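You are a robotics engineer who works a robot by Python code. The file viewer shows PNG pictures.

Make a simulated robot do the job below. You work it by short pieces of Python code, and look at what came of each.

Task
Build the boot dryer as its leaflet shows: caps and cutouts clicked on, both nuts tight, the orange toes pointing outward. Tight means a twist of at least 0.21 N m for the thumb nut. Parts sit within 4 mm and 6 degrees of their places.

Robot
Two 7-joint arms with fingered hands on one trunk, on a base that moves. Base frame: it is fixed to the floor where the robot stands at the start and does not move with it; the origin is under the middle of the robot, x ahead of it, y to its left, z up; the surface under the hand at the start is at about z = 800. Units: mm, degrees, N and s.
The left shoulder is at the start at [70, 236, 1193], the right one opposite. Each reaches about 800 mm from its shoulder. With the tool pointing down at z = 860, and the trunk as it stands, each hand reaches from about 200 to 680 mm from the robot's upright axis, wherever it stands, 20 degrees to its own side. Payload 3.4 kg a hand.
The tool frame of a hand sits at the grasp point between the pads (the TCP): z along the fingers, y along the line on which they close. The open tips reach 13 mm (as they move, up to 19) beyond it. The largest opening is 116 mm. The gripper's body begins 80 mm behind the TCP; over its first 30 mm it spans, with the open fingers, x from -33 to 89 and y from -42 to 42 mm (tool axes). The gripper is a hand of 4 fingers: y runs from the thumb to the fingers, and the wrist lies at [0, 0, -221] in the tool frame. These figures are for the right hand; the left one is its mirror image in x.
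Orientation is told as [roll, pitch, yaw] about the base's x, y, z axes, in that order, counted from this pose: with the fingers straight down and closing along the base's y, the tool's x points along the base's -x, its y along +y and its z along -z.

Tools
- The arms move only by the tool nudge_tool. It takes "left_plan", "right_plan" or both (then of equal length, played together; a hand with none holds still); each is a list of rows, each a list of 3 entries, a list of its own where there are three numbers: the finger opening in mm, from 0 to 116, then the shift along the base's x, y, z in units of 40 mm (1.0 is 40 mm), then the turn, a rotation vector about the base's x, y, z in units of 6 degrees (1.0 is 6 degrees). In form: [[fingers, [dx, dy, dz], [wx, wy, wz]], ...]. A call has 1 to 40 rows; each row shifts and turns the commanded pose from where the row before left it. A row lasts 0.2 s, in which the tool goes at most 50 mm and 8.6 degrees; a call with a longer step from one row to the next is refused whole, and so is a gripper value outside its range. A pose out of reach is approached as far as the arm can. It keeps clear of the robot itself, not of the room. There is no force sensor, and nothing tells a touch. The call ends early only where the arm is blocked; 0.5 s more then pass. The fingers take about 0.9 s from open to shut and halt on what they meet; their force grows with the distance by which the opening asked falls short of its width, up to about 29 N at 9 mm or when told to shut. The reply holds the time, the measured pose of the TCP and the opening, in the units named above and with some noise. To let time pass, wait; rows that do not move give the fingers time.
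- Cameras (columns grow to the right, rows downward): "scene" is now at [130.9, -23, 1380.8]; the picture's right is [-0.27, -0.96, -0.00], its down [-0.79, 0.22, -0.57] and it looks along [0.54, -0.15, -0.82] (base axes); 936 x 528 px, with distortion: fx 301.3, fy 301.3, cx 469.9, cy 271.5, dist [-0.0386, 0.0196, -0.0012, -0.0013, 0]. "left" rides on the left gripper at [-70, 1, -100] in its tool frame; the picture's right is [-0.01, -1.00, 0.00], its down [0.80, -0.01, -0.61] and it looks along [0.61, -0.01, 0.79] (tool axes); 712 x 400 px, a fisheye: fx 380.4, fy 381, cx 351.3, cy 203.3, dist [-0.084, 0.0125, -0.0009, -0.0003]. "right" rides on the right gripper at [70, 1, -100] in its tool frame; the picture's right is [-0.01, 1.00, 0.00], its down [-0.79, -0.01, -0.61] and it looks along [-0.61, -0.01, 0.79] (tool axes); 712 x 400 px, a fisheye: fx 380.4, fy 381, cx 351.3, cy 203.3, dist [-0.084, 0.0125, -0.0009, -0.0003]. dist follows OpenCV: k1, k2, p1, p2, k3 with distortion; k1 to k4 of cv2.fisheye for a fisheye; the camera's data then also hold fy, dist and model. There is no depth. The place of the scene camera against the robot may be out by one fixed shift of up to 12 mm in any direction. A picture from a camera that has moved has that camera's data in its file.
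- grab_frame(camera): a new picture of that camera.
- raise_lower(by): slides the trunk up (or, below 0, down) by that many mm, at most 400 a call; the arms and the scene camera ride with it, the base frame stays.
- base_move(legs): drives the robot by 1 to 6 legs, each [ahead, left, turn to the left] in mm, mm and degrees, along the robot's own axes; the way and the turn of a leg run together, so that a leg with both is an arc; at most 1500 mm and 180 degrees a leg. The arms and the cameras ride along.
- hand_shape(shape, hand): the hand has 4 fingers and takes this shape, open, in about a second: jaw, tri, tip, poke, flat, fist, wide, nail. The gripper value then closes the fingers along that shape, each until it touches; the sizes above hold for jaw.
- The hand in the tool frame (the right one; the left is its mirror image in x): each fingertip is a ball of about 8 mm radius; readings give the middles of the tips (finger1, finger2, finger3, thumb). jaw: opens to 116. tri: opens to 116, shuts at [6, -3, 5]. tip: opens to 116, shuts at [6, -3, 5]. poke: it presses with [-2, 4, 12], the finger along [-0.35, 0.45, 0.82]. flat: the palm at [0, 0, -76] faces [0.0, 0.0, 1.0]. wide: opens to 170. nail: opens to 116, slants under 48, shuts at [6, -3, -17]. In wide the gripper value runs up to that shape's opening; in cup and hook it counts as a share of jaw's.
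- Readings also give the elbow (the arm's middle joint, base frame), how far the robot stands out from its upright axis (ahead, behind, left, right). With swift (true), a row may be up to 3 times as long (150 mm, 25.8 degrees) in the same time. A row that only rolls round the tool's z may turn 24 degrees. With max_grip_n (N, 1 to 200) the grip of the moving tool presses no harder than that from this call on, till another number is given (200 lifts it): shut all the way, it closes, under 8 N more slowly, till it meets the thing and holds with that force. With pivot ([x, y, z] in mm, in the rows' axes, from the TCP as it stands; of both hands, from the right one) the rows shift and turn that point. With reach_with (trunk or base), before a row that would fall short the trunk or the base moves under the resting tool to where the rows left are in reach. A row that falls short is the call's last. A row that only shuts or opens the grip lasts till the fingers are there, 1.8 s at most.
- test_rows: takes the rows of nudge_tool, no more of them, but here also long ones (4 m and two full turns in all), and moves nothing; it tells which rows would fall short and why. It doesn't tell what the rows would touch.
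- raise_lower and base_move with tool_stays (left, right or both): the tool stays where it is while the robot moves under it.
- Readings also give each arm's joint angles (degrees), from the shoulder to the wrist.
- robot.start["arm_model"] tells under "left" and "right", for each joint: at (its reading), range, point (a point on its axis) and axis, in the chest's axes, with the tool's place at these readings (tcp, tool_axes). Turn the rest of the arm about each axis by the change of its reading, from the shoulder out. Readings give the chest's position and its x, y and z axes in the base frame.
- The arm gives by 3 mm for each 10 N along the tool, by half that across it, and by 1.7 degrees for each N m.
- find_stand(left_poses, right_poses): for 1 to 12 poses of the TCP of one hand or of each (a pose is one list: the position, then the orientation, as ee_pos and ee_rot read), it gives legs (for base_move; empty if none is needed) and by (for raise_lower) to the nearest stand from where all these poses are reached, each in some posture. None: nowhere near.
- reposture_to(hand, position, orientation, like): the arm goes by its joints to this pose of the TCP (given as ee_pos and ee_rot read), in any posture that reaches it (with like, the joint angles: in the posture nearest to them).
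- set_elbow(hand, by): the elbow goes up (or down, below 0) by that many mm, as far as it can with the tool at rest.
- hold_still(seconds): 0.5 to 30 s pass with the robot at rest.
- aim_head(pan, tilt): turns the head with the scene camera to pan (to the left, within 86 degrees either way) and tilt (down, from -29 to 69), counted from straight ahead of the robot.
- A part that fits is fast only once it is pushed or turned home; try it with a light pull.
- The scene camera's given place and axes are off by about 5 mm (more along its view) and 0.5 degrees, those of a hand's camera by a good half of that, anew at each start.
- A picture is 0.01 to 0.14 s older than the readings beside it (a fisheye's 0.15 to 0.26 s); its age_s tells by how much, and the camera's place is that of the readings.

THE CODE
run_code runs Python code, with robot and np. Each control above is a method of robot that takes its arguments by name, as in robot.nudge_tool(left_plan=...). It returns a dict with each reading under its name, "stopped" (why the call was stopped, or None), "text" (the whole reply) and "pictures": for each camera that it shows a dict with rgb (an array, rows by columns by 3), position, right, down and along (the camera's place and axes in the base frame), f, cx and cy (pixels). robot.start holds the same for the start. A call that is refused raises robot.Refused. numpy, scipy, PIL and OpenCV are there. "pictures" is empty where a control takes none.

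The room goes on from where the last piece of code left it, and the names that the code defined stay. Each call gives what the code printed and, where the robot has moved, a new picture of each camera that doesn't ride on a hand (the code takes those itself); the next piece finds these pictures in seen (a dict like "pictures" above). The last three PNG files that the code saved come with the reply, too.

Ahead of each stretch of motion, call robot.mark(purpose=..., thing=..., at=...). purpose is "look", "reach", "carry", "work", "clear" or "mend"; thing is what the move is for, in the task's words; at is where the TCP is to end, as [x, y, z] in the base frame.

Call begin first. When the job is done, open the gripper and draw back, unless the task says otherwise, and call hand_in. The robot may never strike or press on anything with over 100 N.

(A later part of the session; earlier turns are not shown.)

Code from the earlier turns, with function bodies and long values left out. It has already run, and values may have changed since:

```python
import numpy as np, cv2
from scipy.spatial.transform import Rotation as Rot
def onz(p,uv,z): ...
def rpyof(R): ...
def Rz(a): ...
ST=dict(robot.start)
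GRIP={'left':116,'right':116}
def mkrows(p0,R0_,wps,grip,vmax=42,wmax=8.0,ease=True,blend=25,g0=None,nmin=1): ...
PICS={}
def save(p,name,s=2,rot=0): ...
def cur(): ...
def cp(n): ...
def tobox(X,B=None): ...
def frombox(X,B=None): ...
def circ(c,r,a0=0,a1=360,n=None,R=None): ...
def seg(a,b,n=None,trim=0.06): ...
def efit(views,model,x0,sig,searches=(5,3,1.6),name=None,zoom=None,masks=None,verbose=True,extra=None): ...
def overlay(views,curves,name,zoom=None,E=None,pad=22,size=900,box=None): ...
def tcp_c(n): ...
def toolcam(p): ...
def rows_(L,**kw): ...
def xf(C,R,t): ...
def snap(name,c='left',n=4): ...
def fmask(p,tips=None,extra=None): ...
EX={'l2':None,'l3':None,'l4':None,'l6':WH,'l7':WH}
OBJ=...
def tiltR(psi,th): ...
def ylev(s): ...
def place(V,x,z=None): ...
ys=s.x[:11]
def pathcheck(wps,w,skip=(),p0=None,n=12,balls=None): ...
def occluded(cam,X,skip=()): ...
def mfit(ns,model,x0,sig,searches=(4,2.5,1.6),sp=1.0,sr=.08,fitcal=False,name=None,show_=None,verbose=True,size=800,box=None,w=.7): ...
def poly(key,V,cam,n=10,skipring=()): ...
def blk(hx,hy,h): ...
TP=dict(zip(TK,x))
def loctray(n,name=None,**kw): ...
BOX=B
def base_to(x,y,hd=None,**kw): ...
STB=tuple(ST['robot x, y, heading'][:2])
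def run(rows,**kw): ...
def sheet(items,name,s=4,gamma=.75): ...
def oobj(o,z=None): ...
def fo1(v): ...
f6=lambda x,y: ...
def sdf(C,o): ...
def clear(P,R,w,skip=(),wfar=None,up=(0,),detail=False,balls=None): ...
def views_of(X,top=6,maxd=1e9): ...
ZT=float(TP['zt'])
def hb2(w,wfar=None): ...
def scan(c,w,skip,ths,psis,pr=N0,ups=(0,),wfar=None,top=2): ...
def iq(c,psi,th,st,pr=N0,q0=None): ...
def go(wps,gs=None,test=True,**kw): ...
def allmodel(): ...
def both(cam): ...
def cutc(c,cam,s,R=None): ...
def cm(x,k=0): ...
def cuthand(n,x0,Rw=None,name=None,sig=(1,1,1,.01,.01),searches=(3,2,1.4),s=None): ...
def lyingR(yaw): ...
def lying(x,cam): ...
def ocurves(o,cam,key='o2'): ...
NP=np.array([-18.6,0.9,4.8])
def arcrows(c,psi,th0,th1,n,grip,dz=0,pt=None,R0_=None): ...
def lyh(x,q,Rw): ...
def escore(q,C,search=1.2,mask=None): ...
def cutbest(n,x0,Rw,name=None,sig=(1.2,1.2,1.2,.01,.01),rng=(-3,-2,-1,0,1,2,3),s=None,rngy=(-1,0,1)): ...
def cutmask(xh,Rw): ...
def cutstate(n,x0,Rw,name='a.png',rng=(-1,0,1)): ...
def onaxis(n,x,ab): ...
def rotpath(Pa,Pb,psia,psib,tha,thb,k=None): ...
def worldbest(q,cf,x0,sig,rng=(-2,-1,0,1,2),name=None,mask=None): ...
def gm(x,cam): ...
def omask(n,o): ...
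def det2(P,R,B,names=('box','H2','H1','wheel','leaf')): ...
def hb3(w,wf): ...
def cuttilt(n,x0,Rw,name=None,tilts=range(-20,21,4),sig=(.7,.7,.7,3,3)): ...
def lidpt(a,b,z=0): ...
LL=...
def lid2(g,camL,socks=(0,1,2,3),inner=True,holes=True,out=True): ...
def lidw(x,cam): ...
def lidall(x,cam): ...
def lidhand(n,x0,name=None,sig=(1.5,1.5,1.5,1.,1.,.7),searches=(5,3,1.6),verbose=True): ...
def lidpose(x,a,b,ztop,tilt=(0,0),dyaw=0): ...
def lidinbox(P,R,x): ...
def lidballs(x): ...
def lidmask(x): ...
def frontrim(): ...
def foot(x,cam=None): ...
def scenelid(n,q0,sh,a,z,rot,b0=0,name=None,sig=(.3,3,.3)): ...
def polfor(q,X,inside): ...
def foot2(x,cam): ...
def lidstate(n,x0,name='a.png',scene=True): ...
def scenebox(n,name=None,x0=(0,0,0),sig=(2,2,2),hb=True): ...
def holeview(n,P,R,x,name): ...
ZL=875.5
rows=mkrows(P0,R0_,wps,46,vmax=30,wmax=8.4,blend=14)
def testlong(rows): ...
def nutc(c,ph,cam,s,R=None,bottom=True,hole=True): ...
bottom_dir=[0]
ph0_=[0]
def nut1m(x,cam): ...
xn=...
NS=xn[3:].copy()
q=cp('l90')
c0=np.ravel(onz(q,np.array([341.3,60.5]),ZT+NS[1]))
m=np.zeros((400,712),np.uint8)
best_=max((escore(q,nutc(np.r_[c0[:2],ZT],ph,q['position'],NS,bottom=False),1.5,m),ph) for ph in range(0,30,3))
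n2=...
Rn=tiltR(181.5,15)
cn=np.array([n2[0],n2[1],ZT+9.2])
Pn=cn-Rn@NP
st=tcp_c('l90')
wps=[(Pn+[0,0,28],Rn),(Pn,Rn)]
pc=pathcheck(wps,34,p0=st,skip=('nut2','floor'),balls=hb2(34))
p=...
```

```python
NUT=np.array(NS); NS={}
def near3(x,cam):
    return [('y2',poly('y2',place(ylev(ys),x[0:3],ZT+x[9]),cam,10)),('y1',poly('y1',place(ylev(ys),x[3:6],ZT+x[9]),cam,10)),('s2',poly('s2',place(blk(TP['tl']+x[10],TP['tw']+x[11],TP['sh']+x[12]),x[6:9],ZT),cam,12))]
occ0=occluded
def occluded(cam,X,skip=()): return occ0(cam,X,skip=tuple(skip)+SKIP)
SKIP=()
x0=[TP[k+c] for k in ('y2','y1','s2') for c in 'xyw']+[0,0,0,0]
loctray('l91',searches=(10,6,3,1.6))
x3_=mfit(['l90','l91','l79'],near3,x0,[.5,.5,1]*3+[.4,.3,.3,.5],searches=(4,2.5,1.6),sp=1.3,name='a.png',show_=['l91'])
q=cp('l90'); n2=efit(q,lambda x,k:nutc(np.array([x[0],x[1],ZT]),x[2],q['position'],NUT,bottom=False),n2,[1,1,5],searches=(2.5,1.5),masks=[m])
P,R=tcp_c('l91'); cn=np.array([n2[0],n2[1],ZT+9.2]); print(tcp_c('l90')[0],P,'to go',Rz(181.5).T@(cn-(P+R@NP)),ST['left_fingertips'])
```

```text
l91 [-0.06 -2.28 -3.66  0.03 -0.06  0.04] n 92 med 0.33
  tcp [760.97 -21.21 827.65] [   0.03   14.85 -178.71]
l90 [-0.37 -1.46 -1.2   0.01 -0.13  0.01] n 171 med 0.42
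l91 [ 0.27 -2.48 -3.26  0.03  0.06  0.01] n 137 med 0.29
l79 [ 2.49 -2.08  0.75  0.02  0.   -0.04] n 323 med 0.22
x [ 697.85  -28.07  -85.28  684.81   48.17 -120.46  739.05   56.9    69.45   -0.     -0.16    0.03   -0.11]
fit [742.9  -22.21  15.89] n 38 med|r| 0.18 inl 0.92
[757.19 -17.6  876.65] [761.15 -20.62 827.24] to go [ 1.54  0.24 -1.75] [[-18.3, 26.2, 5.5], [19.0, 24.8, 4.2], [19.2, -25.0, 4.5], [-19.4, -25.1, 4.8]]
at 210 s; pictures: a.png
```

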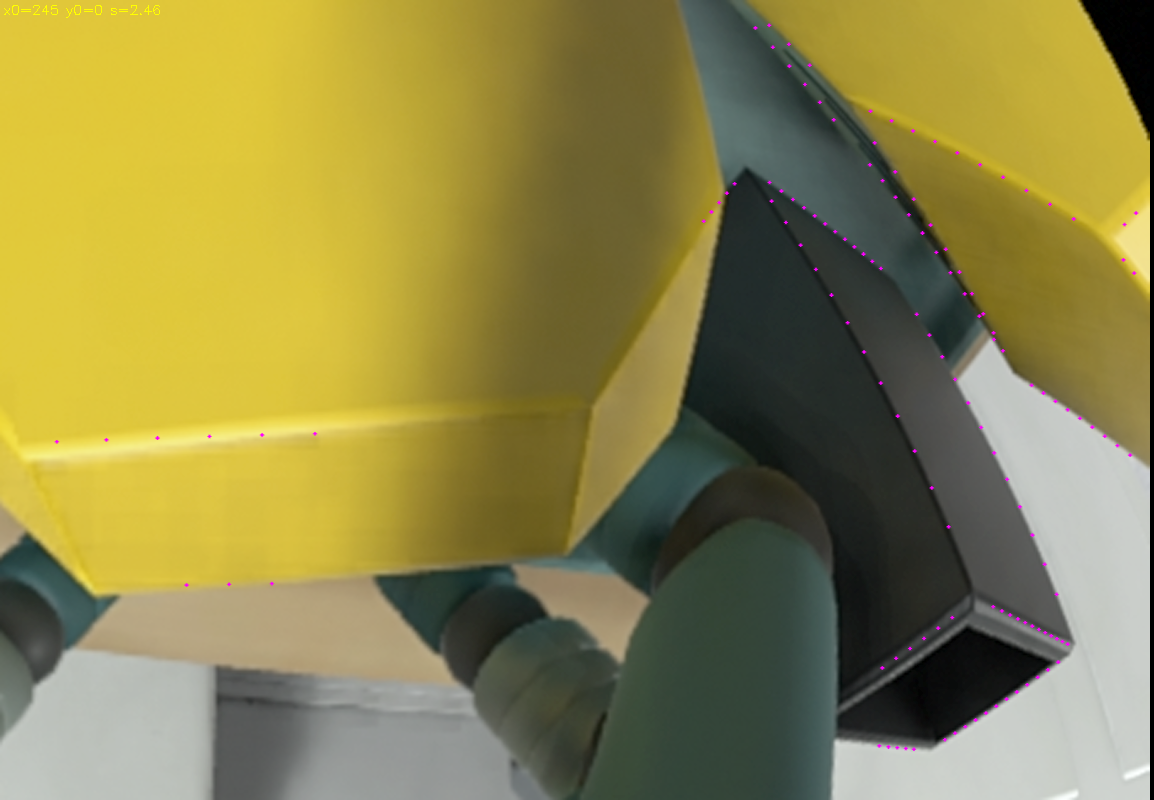

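```python
TP.update(y2x=x3_[0],y2y=x3_[1],y2w=x3_[2],y1x=x3_[3],y1y=x3_[4],y1w=x3_[5],s2x=x3_[6],s2y=x3_[7],s2w=x3_[8])
r=rows_([(34,Rz(181.5)@[1.8,.2,-1.5],[0,0,0],1)])
r=rows_([(19,[0,0,0],[0,0,0],1)],max_grip_n=7); print(ST['left_fingertips'])
if 20<ST['left_gripper_width']<28:
    OBJ.pop('nut2',None); Rs=tiltR(195,15); Ps=frombox([0,125.4,ZL+9.2])-Rs@NP
    robot.mark(purpose='carry',thing='thumb nut',at=[float(v) for v in Ps])
    r=rows_([(19,[0,0,6],[0,0,0],1),(19,[1,-4,22],[0,0,0],1),(19,[0,-14,28],[0,0,0],1),(19,[-2,-20,14],[0,0,0],1)])
    p=snap('l92'); save(p,'a.png',2); print(ST['left_fingertips'])
```

```text
t 210.3 stop None |pos [762.4, -22.8, 825.9] rot [0.0, 14.9, -178.7] w 34.4 
  q [18.0, 104.2, -71.3, 73.7, -65.6, 34.7, 127.9] elb [485.9, 66.1, 1233.5] chest [-11.5, -54.5, 1191.5]
  cam tcp [762.42 -20.31 825.19] [   0.02   14.9  -178.59]
t 211.4 stop None |pos [762.2, -22.9, 825.7] rot [0.0, 14.9, -178.8] w 21.5 
  q [18.0, 104.2, -71.3, 73.8, -65.7, 34.7, 128.0] elb [485.9, 66.1, 1233.5] chest [-11.5, -54.5, 1191.5]
  cam tcp [762.21 -20.47 825.09] [   0.02   14.89 -178.62]
[[-18.8, 20.1, 3.8], [19.3, 7.8, 0.3], [18.7, -9.6, 0.6], [-18.6, -18.9, 3.8]]
t 212.9 stop None |pos [760.5, -60.5, 894.7] rot [0.0, 14.9, -178.8] w 21.4 
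  q [19.8, 111.1, -62.3, 80.5, -71.1, 44.8, 134.6] elb [475.5, 67.3, 1267.7] chest [-11.4, -54.5, 1191.9]
  cam tcp [760.73 -59.01 895.71] [   0.     14.97 -178.78]
[[-18.9, 20.2, 5.1], [19.0, 8.7, 1.5], [19.8, -11.1, 1.4], [-18.9, -18.1, 4.5]]
at 213 s; pictures: scene, a.png
```

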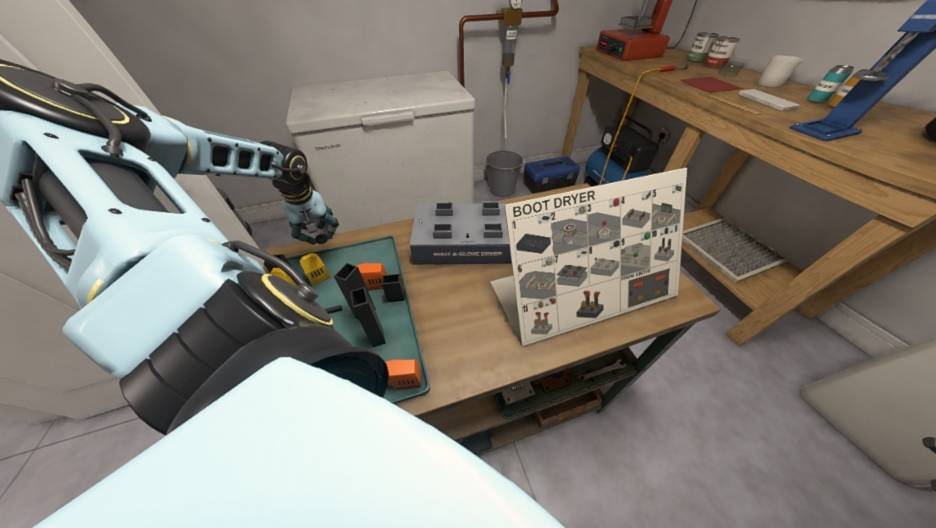

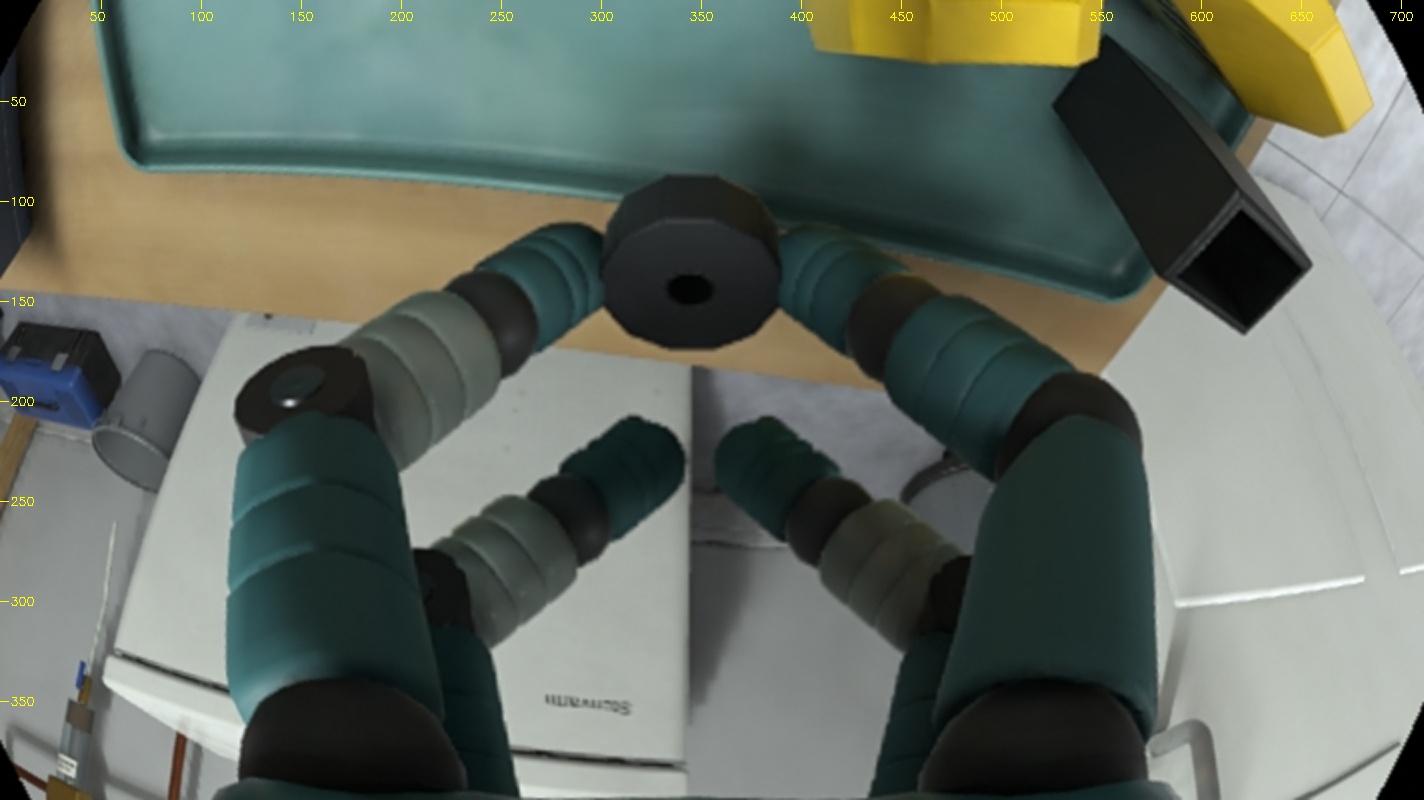

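```python
RWN=tiltR(0,15).T   # nut frame (x toward the camera, z up) in the tool frame
def nuthand(n,x0,name=None,sig=(1,1,1,2,2,4),searches=(3,2,1.4),s=None,scanph=False,verbose=True):
    q=toolcam(PICS[n]); s=NUT if s is None else s; m=fmask(PICS[n]); 
    m=cv2.erode(m,np.ones((13,13),np.uint8))
    def mod(x,k=0):
        bottom_dir[0]=0; ph0_[0]=x0[5]
        return nutc(x[:3],x[5],q['position'],s,R=RWN@Rot.from_rotvec([x[3],x[4],0],degrees=True).as_matrix())
    x0=np.array(x0,float)
    if scanph:
        out=[]
        for ph in np.arange(0,30,3.):
            for dx in (-1,0,1):
                for dy in (-1,0,1):
                    xx=x0.copy(); xx[5]=ph; xx[:2]+=[dx,dy]; ph0_[0]=ph; bottom_dir[0]=0
                    out.append((escore(q,nutc(xx[:3],ph,q['position'],s,R=RWN@Rot.from_rotvec([xx[3],xx[4],0],degrees=True).as_matrix()),1.6,m),tuple(xx)))
        x0=np.array(max(out)[1])
    return efit(q,mod,x0,sig,searches=searches,masks=[m],name=name,verbose=verbose)
xn0=np.r_[NP+RWN@[0,0,-9.2],0,0,15]; print(xn0)
xh=nuthand('l92',xn0,'a.png',scanph=True); print('pinch in the nut frame',RWN.T@(NP-xh[:3]))
q=toolcam(PICS['l92']); ph0_[0]=xh[5]
xs=efit(q,lambda x,k:nutc(x[:3],x[5],q['position'],[NUT[0],x[6],NUT[2]],R=RWN@Rot.from_rotvec([x[3],x[4],0],degrees=True).as_matrix()),np.r_[xh,NUT[1]],[1,1,1,2,2,4,1.5],searches=(3,2,1.4),name='b.png')
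```

```text
[-20.98   0.9   13.69   0.     0.    15.  ]
fit [-20.99   0.88  13.37  -0.28  -0.01  15.62] n 53 med|r| 0.19 inl 0.91
pinch in the nut frame [-0.09  0.02  8.89]
fit [-20.76   0.89  13.14  -0.19   0.04  15.68  14.91] n 64 med|r| 0.33 inl 0.83
at 213 s; pictures: a.png, b.png
```

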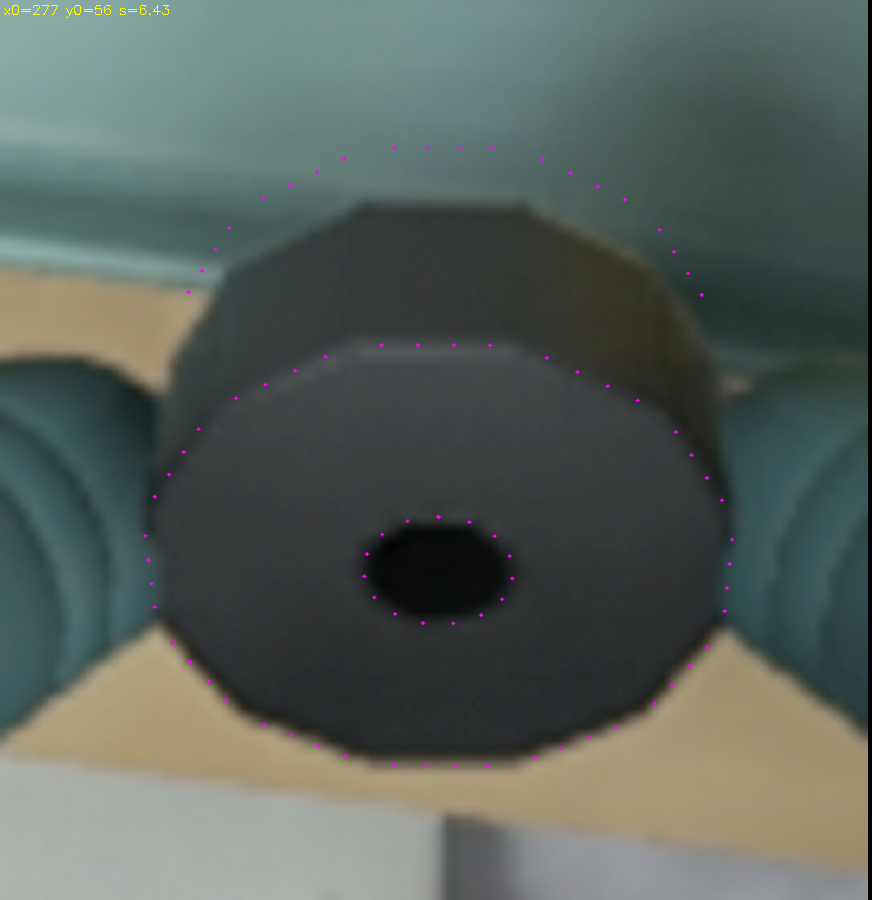

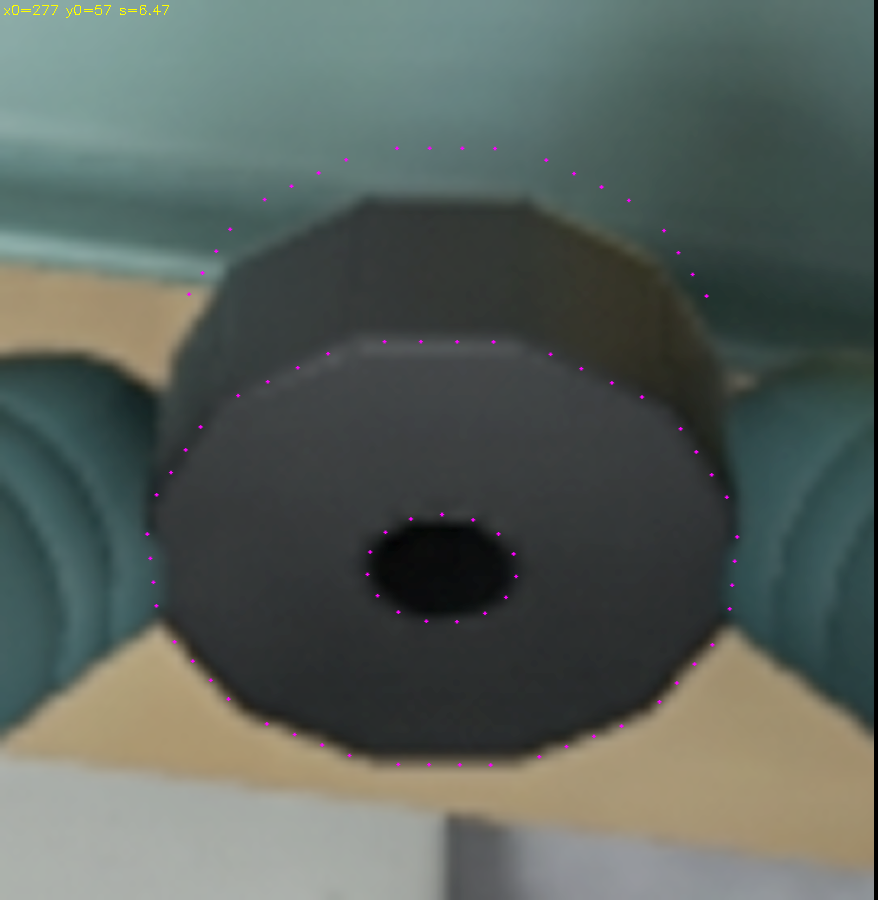

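```python
def nutc(c,ph,cam,s,R=None,bottom=True,hole=True):
    Rv,h,rh=s[:3]; hk=s[3] if len(s)>3 else 4.5; R=np.eye(3) if R is None else R; a=np.radians(ph+30*np.arange(13)); V=np.c_[Rv*np.cos(a),Rv*np.sin(a),np.zeros(13)]; C=[]
    for i in range(12): C.append(seg(V[i]+[0,0,h],V[i+1]+[0,0,h],n=4,trim=.18))
    if hole: C.append(circ([0,0,h],rh,n=16))
    if bottom:
        k0=int(np.floor((bottom_dir[0]-ph0_[0])/30))
        for i in range(k0-2,k0+3): C.append(seg(V[i%12]+[0,0,hk],V[i%12+1]+[0,0,hk],n=4,trim=.18))
    return [k@R.T+c for k in C]
xs=efit(q,lambda x,k:nutc(x[:3],x[5],q['position'],[NUT[0],NUT[1],x[7],x[6]],R=RWN@Rot.from_rotvec([x[3],x[4],0],degrees=True).as_matrix()),np.r_[xh,4.5,3.3],[1,1,1,2,2,4,1.5,.3],searches=(3,2,1.4),name='b.png')
NUT=np.r_[NUT[:2],xs[7],xs[6]]; xh=xs[:6].copy()
def spinrows(psi0,dpsi,n,grip,pt,th=15,dz=0,R0_=None):
    rows=[]; R0_=tiltR(psi0,th) if R0_ is None else R0_; dps=np.zeros(n)+dpsi/n if np.isscalar(dpsi) else np.array(dpsi); dz=np.zeros(len(dps))+dz; Ra=R0_
    for i,dp in enumerate(dps):
        Rb=Rz(dp)@Ra; d=Ra@pt-Rb@pt+[0,0,dz[i]]; rows.append([float(grip),[float(a) for a in d/40],[0.,0.,float(dp/6)]]); Ra=Rb
    return rows
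P0,R0_=cur()
for psi in (200,205,210):
    Rs=tiltR(psi,15); Ps=frombox([0,125.4,893])-Rs@xh[:3]
    wps=[(np.array([735,-200,935]),tiltR(192,15)),(Ps+[0,0,22],Rs),(Ps,Rs)]
    rows=mkrows(P0,R0_,wps,19,vmax=45); rr=rows+spinrows(psi,-330,22,19,xh[:3]); t=robot.test_rows(left_plan=rr)['text']; print(psi,len(rows),t[:330])
cs=frombox([0,125.4,ZL]); B=hb3(22,2)
print([(psi,clear(cs-tiltR(psi,15)@xh[:3],tiltR(psi,15),22,skip=('box',),balls=B,detail=True)[0]) for psi in range(0,130,10)])
```

```text
fit [-21.08   0.91  13.22  -0.32  -0.05  15.56   4.88   3.21] n 80 med|r| 0.17 inl 0.89
200 8 left hand would fall short: row 23, 24 (row 23: the arm is stretched; short by 2.0 mm and 7.0 degrees; another posture of the arm reaches the last pose; with reach_with the robot looks for a place from which the rows are in reach)
left fingertips at the last pose, as now bent (base frame): [[711.0, -322.0, 902.0], [725.0, -288.0
205 8 left hand would fall short: row 23, 24 (row 23: the arm is stretched; short by 2.0 mm and 4.0 degrees; another posture of the arm reaches the last pose; with reach_with the robot looks for a place from which the rows are in reach)
left fingertips at the last pose, as now bent (base frame): [[712.0, -321.0, 902.0], [723.0, -285.0
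210 8 left hand would fall short: row 24, 25 (row 24: the arm is stretched; short by 3.0 mm and 12.0 degrees; another posture of the arm reaches the last pose; with reach_with the robot looks for a place from which the rows are in reach)
left fingertips at the last pose, as now bent (base frame): [[713.0, -320.0, 902.0], [721.0, -283.
[(0, ('sFL', 3.1)), (10, ('sFL', 2.2)), (20, ('sFL', 3.9)), (30, ('sFL', 5.0)), (40, ('sFL', 3.1)), (50, ('sFL', 4.3)), (60, ('sRL', 7.0)), (70, ('sRL', 3.7)), (80, ('sRL', 2.3)), (90, ('sRL', 3.1)), (100, ('sRL', 6.0)), (110, ('sRL', 3.1)), (120, ('sRL', 3.8))]
at 213 s; pictures: scene, b.png
```

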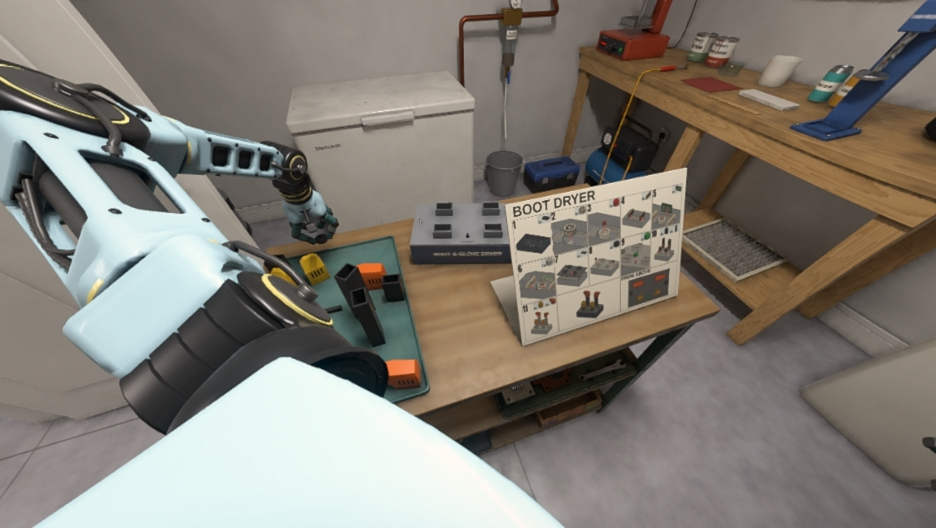

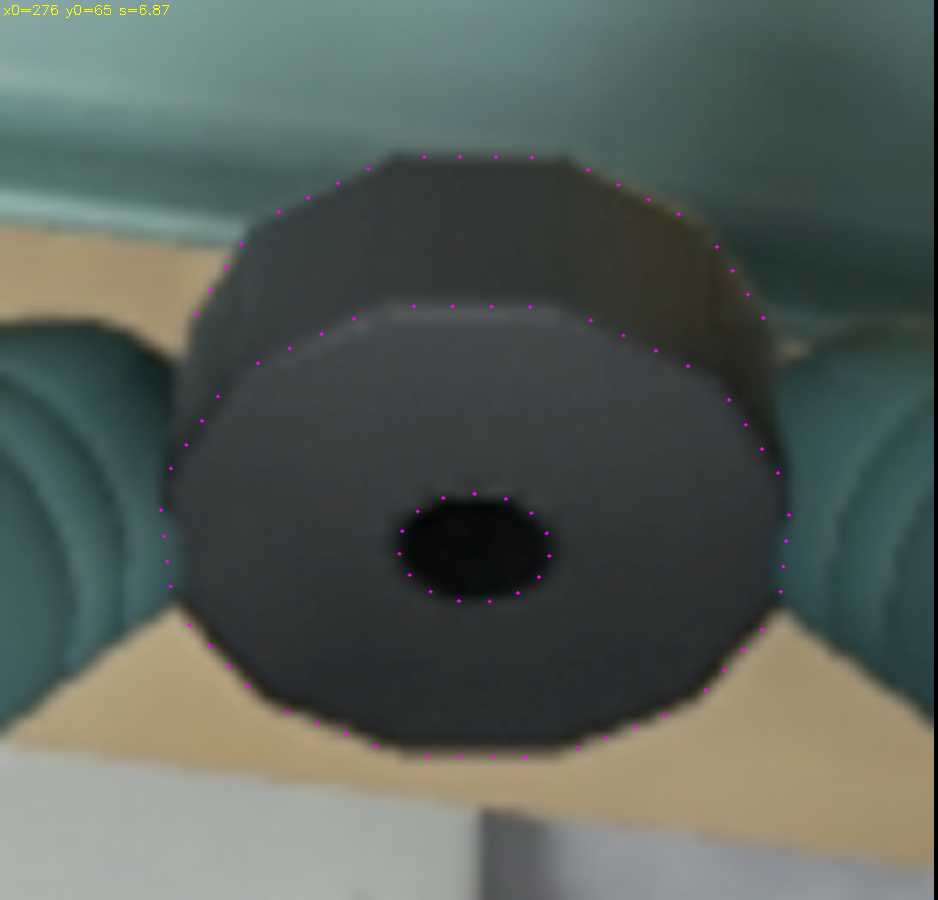

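```python
base_to(*STB); P0,R0_=cur()
for psi in (190,200,205,210):
    Rs=tiltR(psi,15); Ps=frombox([0,125.4,893])-Rs@xh[:3]
    wps=[(np.array([728,-255,930]),tiltR(193,15)),(Ps+[0,2,20],Rs),(Ps,Rs)]
    rows=mkrows(P0,R0_,wps,19,vmax=45); t=robot.test_rows(left_plan=rows+spinrows(psi,-345,23,19,xh[:3]))['text']; print(psi,len(rows),t[:230])
```

```text
base [-22.4, -180.0, -69.3] None chest [-19.7, -180.9, 1192.6] tcp [ 753.1 -186.   895.6]
190 5 left hand would fall short: row 28 (row 28: joint 7 at its end (1 is at the shoulder); short by 3.0 mm and 9.0 degrees; another posture of the arm reaches the last pose; with reach_with the robot looks for a place from which the r
200 5 every row is in reach
left fingertips at the last pose, as now bent (base frame): [[707.0, -325.0, 903.0], [728.0, -294.0, 916.0], [719.0, -281.0, 916.0], [685.0, -294.0, 902.0]]
205 5 every row is in reach
left fingertips at the last pose, as now bent (base frame): [[708.0, -324.0, 903.0], [727.0, -291.0, 916.0], [717.0, -279.0, 916.0], [683.0, -295.0, 902.0]]
210 6 every row is in reach
left fingertips at the last pose, as now bent (base frame): [[709.0, -323.0, 902.0], [725.0, -288.0, 916.0], [714.0, -277.0, 916.0], [682.0, -296.0, 902.0]]
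at 215 s; pictures: scene
```

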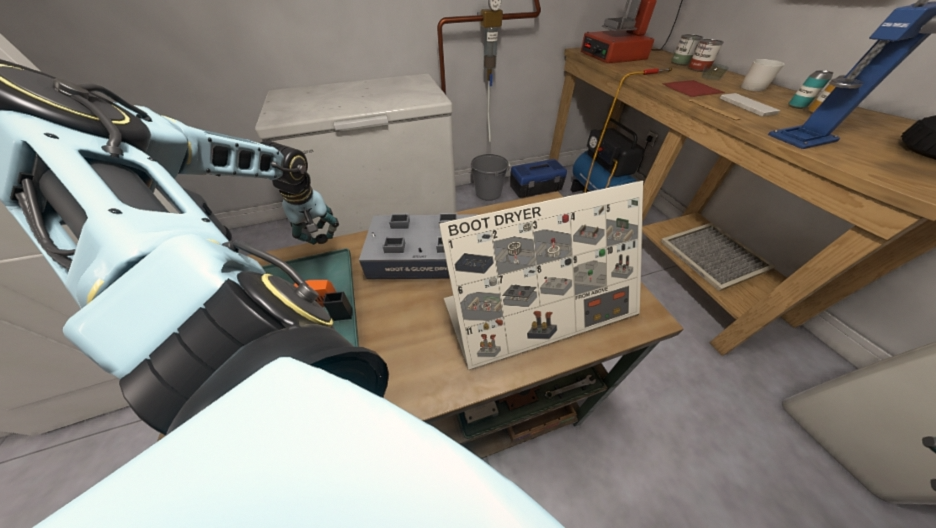

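```python
p=snap('l93'); save(p,'a.png',2); xh=nuthand('l93',xh,None); print(ST['left_fingertips'],ST['left_gripper_width'],GRIP)
P0,R0_=cur(); Rs=tiltR(203,15); Ps=frombox([0,125.4,896])-Rs@xh[:3]
wps=[(np.array([735,-240,932]),tiltR(191,15)),(Ps+[1,4,18],Rs),(Ps,Rs)]
B=np.vstack([hb3(22,4),[[*(xh[:3]+RWN@[0,0,10]),14]]]); print(P0,Ps,pathcheck(wps,22,balls=B))
```

```text
fit [-21.21   0.73  13.33  -0.18  -0.26  15.79] n 71 med|r| 0.19 inl 0.93
[[-18.9, 20.2, 5.1], [19.5, 5.9, 0.1], [19.2, -8.6, 1.0], [-18.8, -18.6, 4.7]] 19.9 {'left': 19, 'right': 116}
[ 753.13 -185.99  895.56] [ 710.65 -300.51  914.36] ([('box', 4.0), ('sRL', 22.2), ('sFL', 35.0)], array([ 711., -301.,  914.]))
at 215 s; pictures: a.png
```

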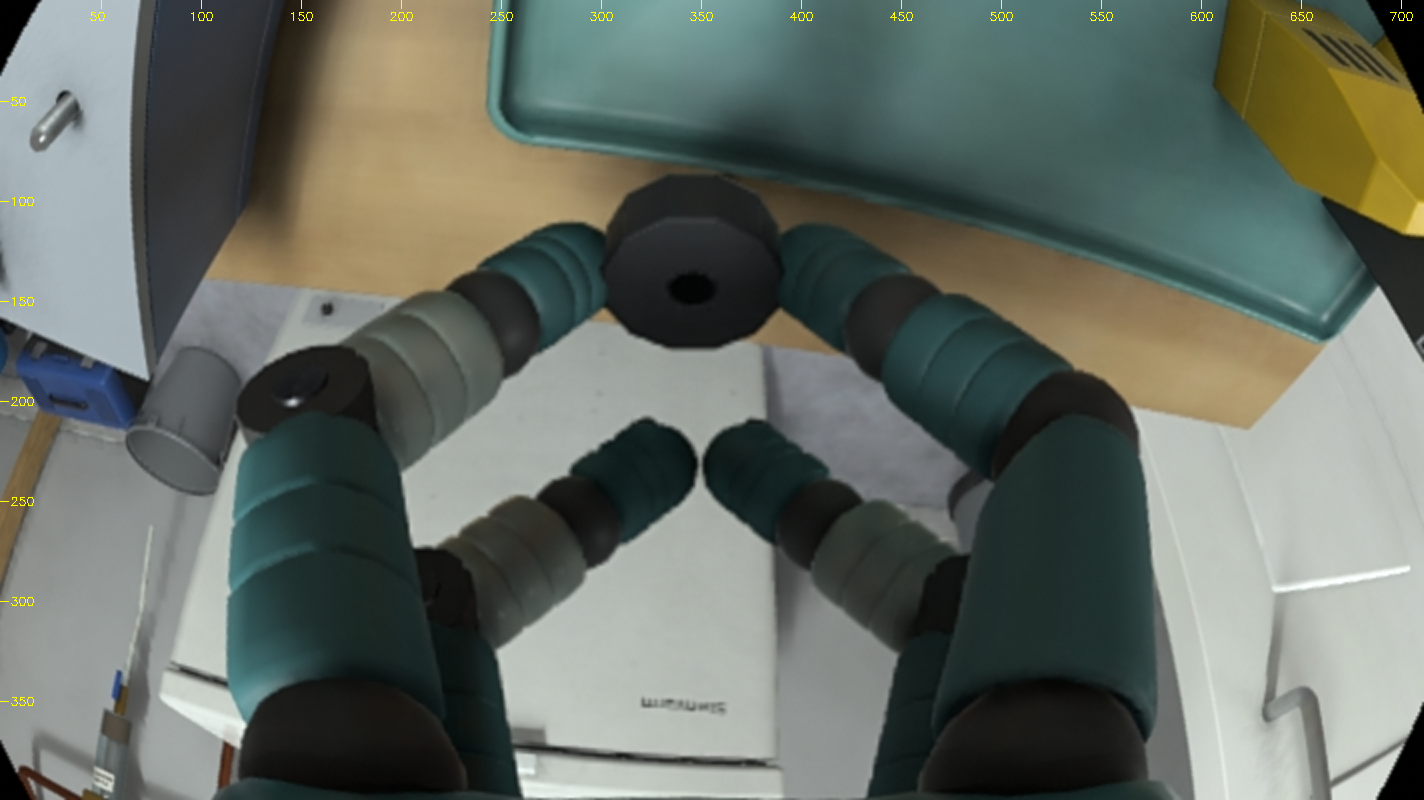

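```python
import inspect
robot.mark(purpose='carry',thing='thumb nut',at=[float(v) for v in Ps-[0,0,14]])
go(wps,vmax=28)
snap('l94'); save(PICS['l94'],'a.png')
print(ST['left_fingertips'])
```

```text
t 217.4 stop None |pos [712.0, -301.4, 914.7] rot [-0.1, 15.0, -157.1] w 19.2 
  q [-25.6, 123.7, -23.7, 84.5, -62.0, 45.8, 172.4] elb [476.0, -159.3, 1308.1] chest [-20.0, -180.8, 1192.7]
  rows 7 cam tcp [ 711.55 -300.38  914.65] [   0.02   14.93 -157.13]
  err [0.9  0.12 0.29] q [-25.6, 123.7, -23.7, 84.5, -62.0, 45.8, 172.4] elbow [476.0, -159.3, 1308.1]
[[-18.9, 20.2, 5.1], [19.5, 10.4, 2.0], [19.2, -11.6, 3.3], [-18.8, -18.6, 4.7]]
at 217 s; pictures: scene, a.png
```

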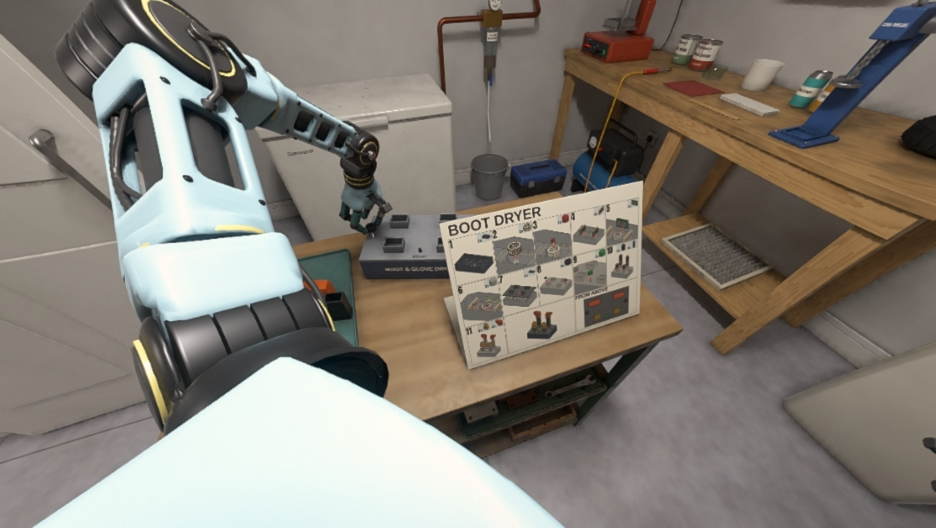

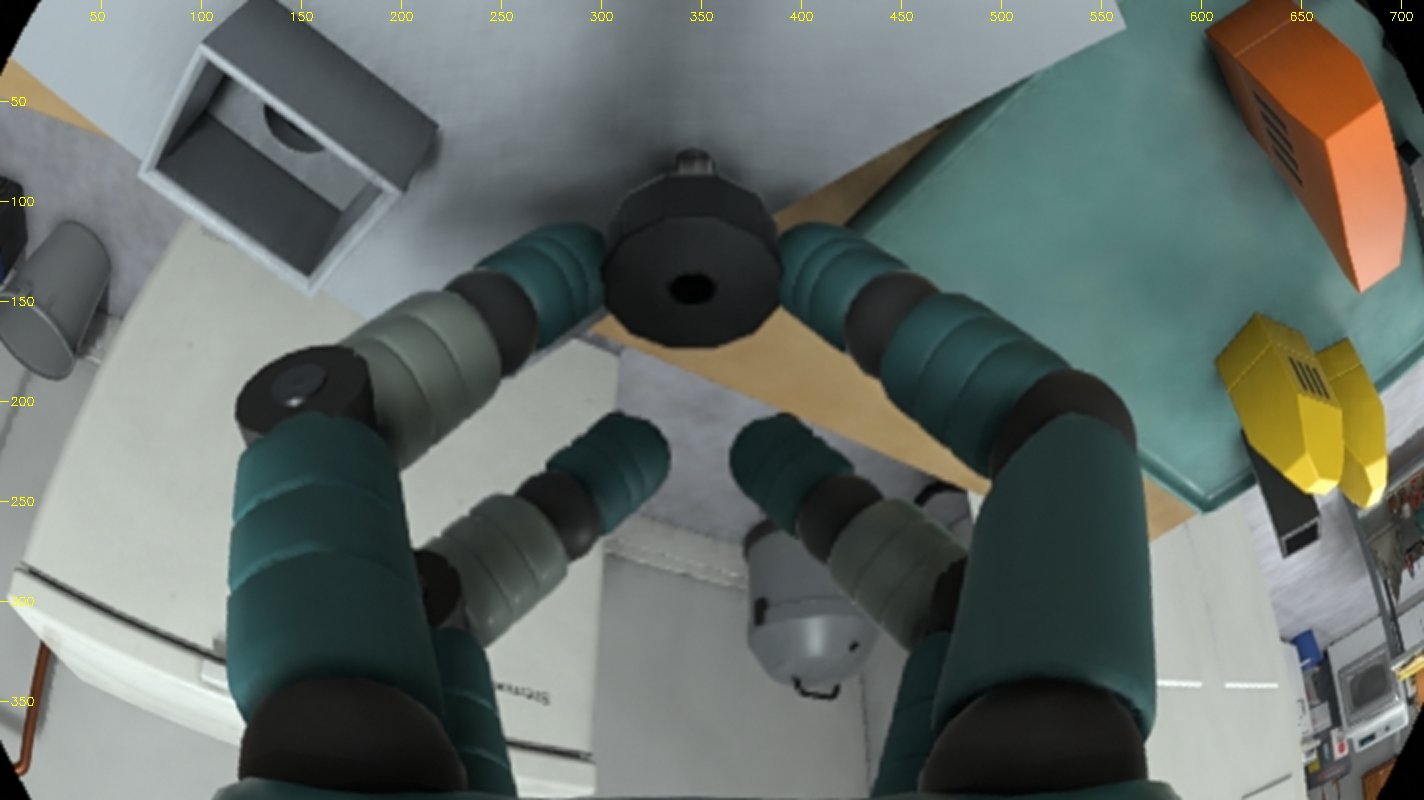

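```python
ZL=875.7
def lidM(cam,g=None,socks=(0,1,2,3)):
    g=g or LL; camL=tobox(cam)-[0,0,ZL]
    C=lid2(g,camL,socks=(),holes=False)
    M=[('box',xf(C,Rz(BOX[3]),BOX[:3]+[0,0,ZL]))]
    for i,k in enumerate(('sFL','sFR','sRL','sRR')):
        if i in socks: M.append((k,xf(lid2(g,camL,socks=(i,),holes=False,out=False),Rz(BOX[3]),BOX[:3]+[0,0,ZL])))
    return M
def loclid(n,name=None,searches=(8,4,2,1.6),socks=(0,1,2,3),**kw):
    Mo=lidM(cp(n)['position'],socks=socks); mfit([n],lambda x,c:Mo,[],[],searches=searches,sp=1.5,sr=.1,name=name,**kw); P,R=tcp_c(n); print('  tcp in box',tobox(P),rpyof(R)); return P,R
print(SKIP)
xh1=nuthand('l94',xh,'b.png')
ang=np.radians(np.arange(0,360,30)); 
def nutpts(x,r=14.5,h=15.3): 
    Rn=RWN@Rot.from_rotvec([x[3],x[4],0],degrees=True).as_matrix()
    return np.vstack([np.c_[r*np.cos(ang),r*np.sin(ang),np.full(12,z)] for z in (0,h)])@Rn.T+x[:3]
EX['l94']=nutpts(xh1)
P,R=loclid('l94','a.png',size=900)
print('nut bottom in box',tobox(P+R@xh1[:3]))
```

```text
()
fit [-20.87   0.97  14.02   1.35  -0.53  15.47] n 72 med|r| 0.16 inl 0.92
l94 [ 0.36 -2.2  -1.39  0.   -0.03  0.18] n 104 med 0.36
  tcp in box [  9.3  137.78 913.76] [  -0.1    14.93 -157.3 ]
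nut bottom in box [ -0.64 124.52 894.83]
at 217 s; pictures: b.png, a.png
```

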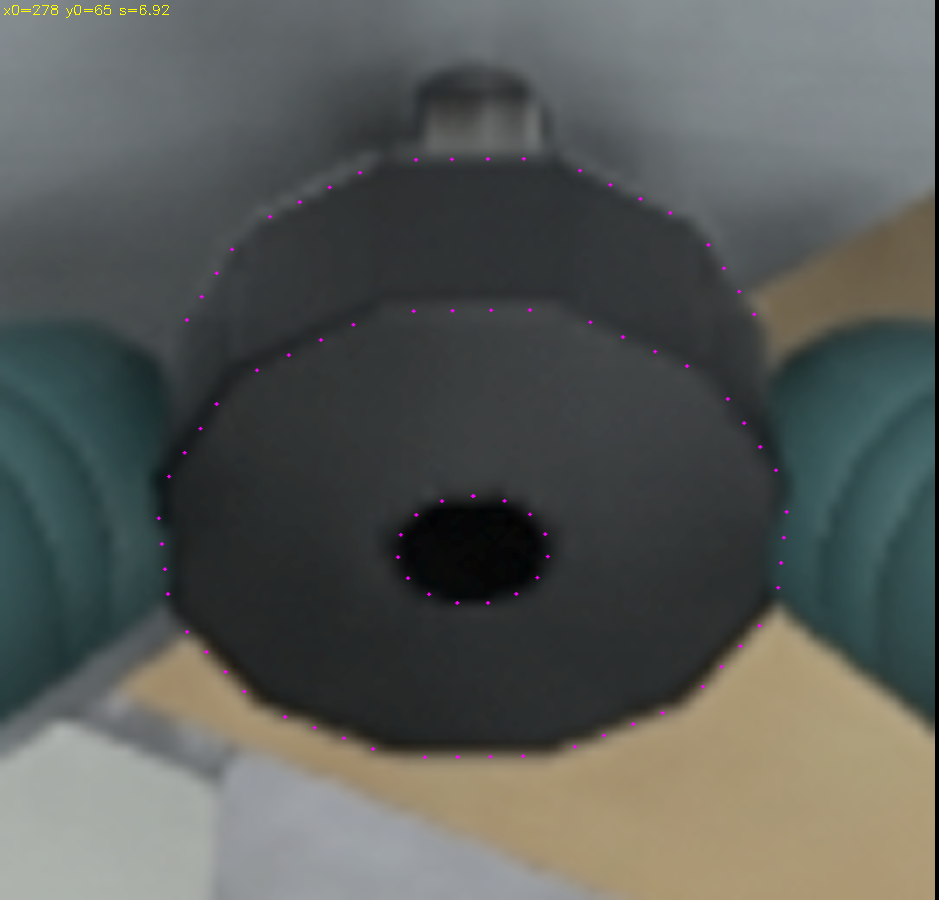

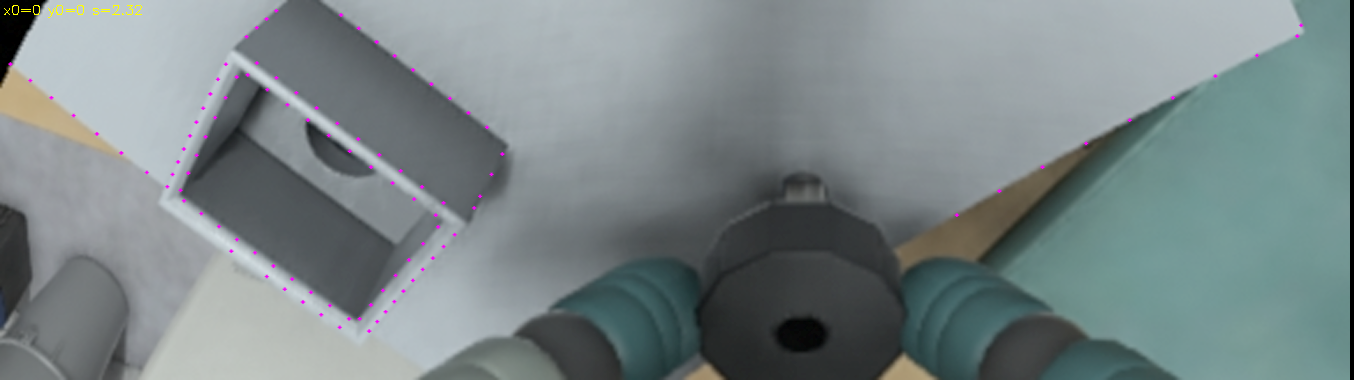

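```python
q=cp('l94')
def studc(a,b,cam,z0=None,z1=887.7,r=2.95):
    z0=ZL if z0 is None else z0
    c=frombox([a,b,0]); v=cam[:2]-c[:2]; d=np.linalg.norm(v); t=np.arctan2(v[1],v[0]); al=np.arccos(r/d); C=[]
    for s in (1,-1):
        e=c+r*np.array([np.cos(t+s*al),np.sin(t+s*al),0]); C.append(seg(e+[0,0,z0],e+[0,0,z1],n=10))
    C.append(circ(c+[0,0,z0],LL['hr'],n=20)); C.append(circ(c+[0,0,z1],r,n=16))
    return C
overlay([q],[studc(0,125.4,q['position'])+[ (c@R.T+P) for c in [circ([0,0,0],3.2,n=16)@RWN.T+xh[:3]]]],'a.png',box=(300,55,395,180),size=900)
sheet([('l93',(290,70,400,185)),('l94',(290,70,400,185))],'b.png',s=7,gamma=.6)
print(tobox(P+R@xh[:3]))
```

```text
b.png [   0  770 1540]
[ -1.16 124.29 895.42]
at 217 s; pictures: a.png, b.png
```

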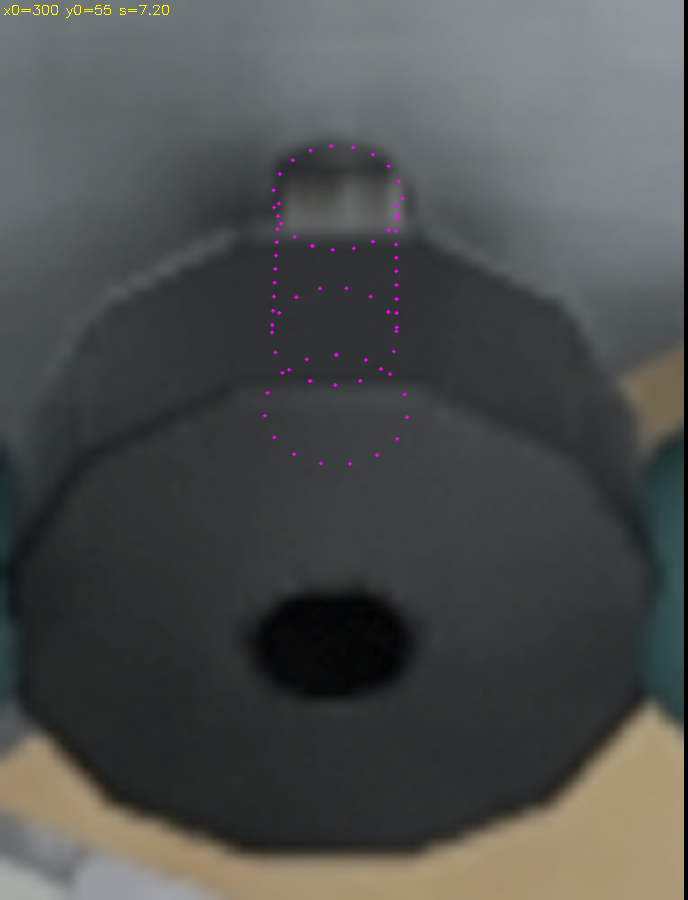

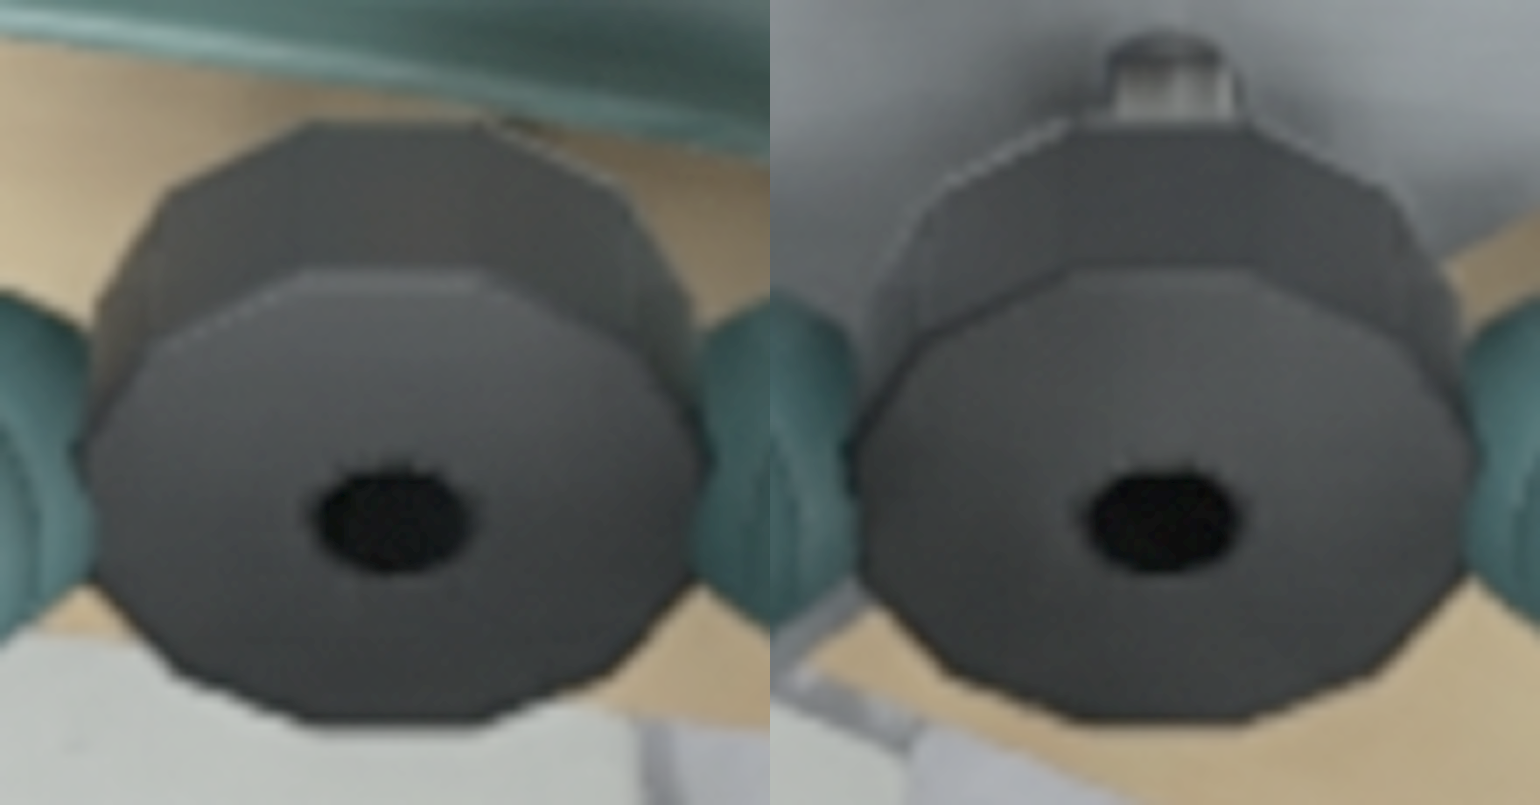

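```python
xh=np.array([-21.05,0.85,13.65,0.3,-0.3,15.6])
d=Rz(BOX[3])@np.array([0.45,0.85,-5.0])
rows_([(19,d,[0,0,0],2)])
snap('l95'); EX['l95']=nutpts(xh)
P,R=loclid('l95','a.png',size=900); print('nut bottom in box',tobox(P+R@xh[:3]))
q=cp('l95'); overlay([q],[studc(0,125.4,q['position'])],'b.png',box=(300,55,395,180),size=900)
```

```text
t 218.5 stop None |pos [713.4, -301.9, 910.0] rot [0.0, 15.0, -157.1] w 20.2 
  q [-26.4, 123.3, -23.3, 84.2, -62.2, 45.4, 172.5] elb [473.7, -161.1, 1306.3] chest [-20.0, -181.1, 1192.7]
  cam tcp [ 712.46 -299.58  911.29] [   0.26   15.08 -157.05]
l95 [ 3.25 -0.58 -4.8  -0.   -0.02 -0.01] n 56 med 0.45
  tcp in box [  6.41 139.43 913.74] [   0.28   15.09 -157.06]
nut bottom in box [ -3.65 125.98 895.08]
at 218 s; pictures: scene, a.png, b.png
```

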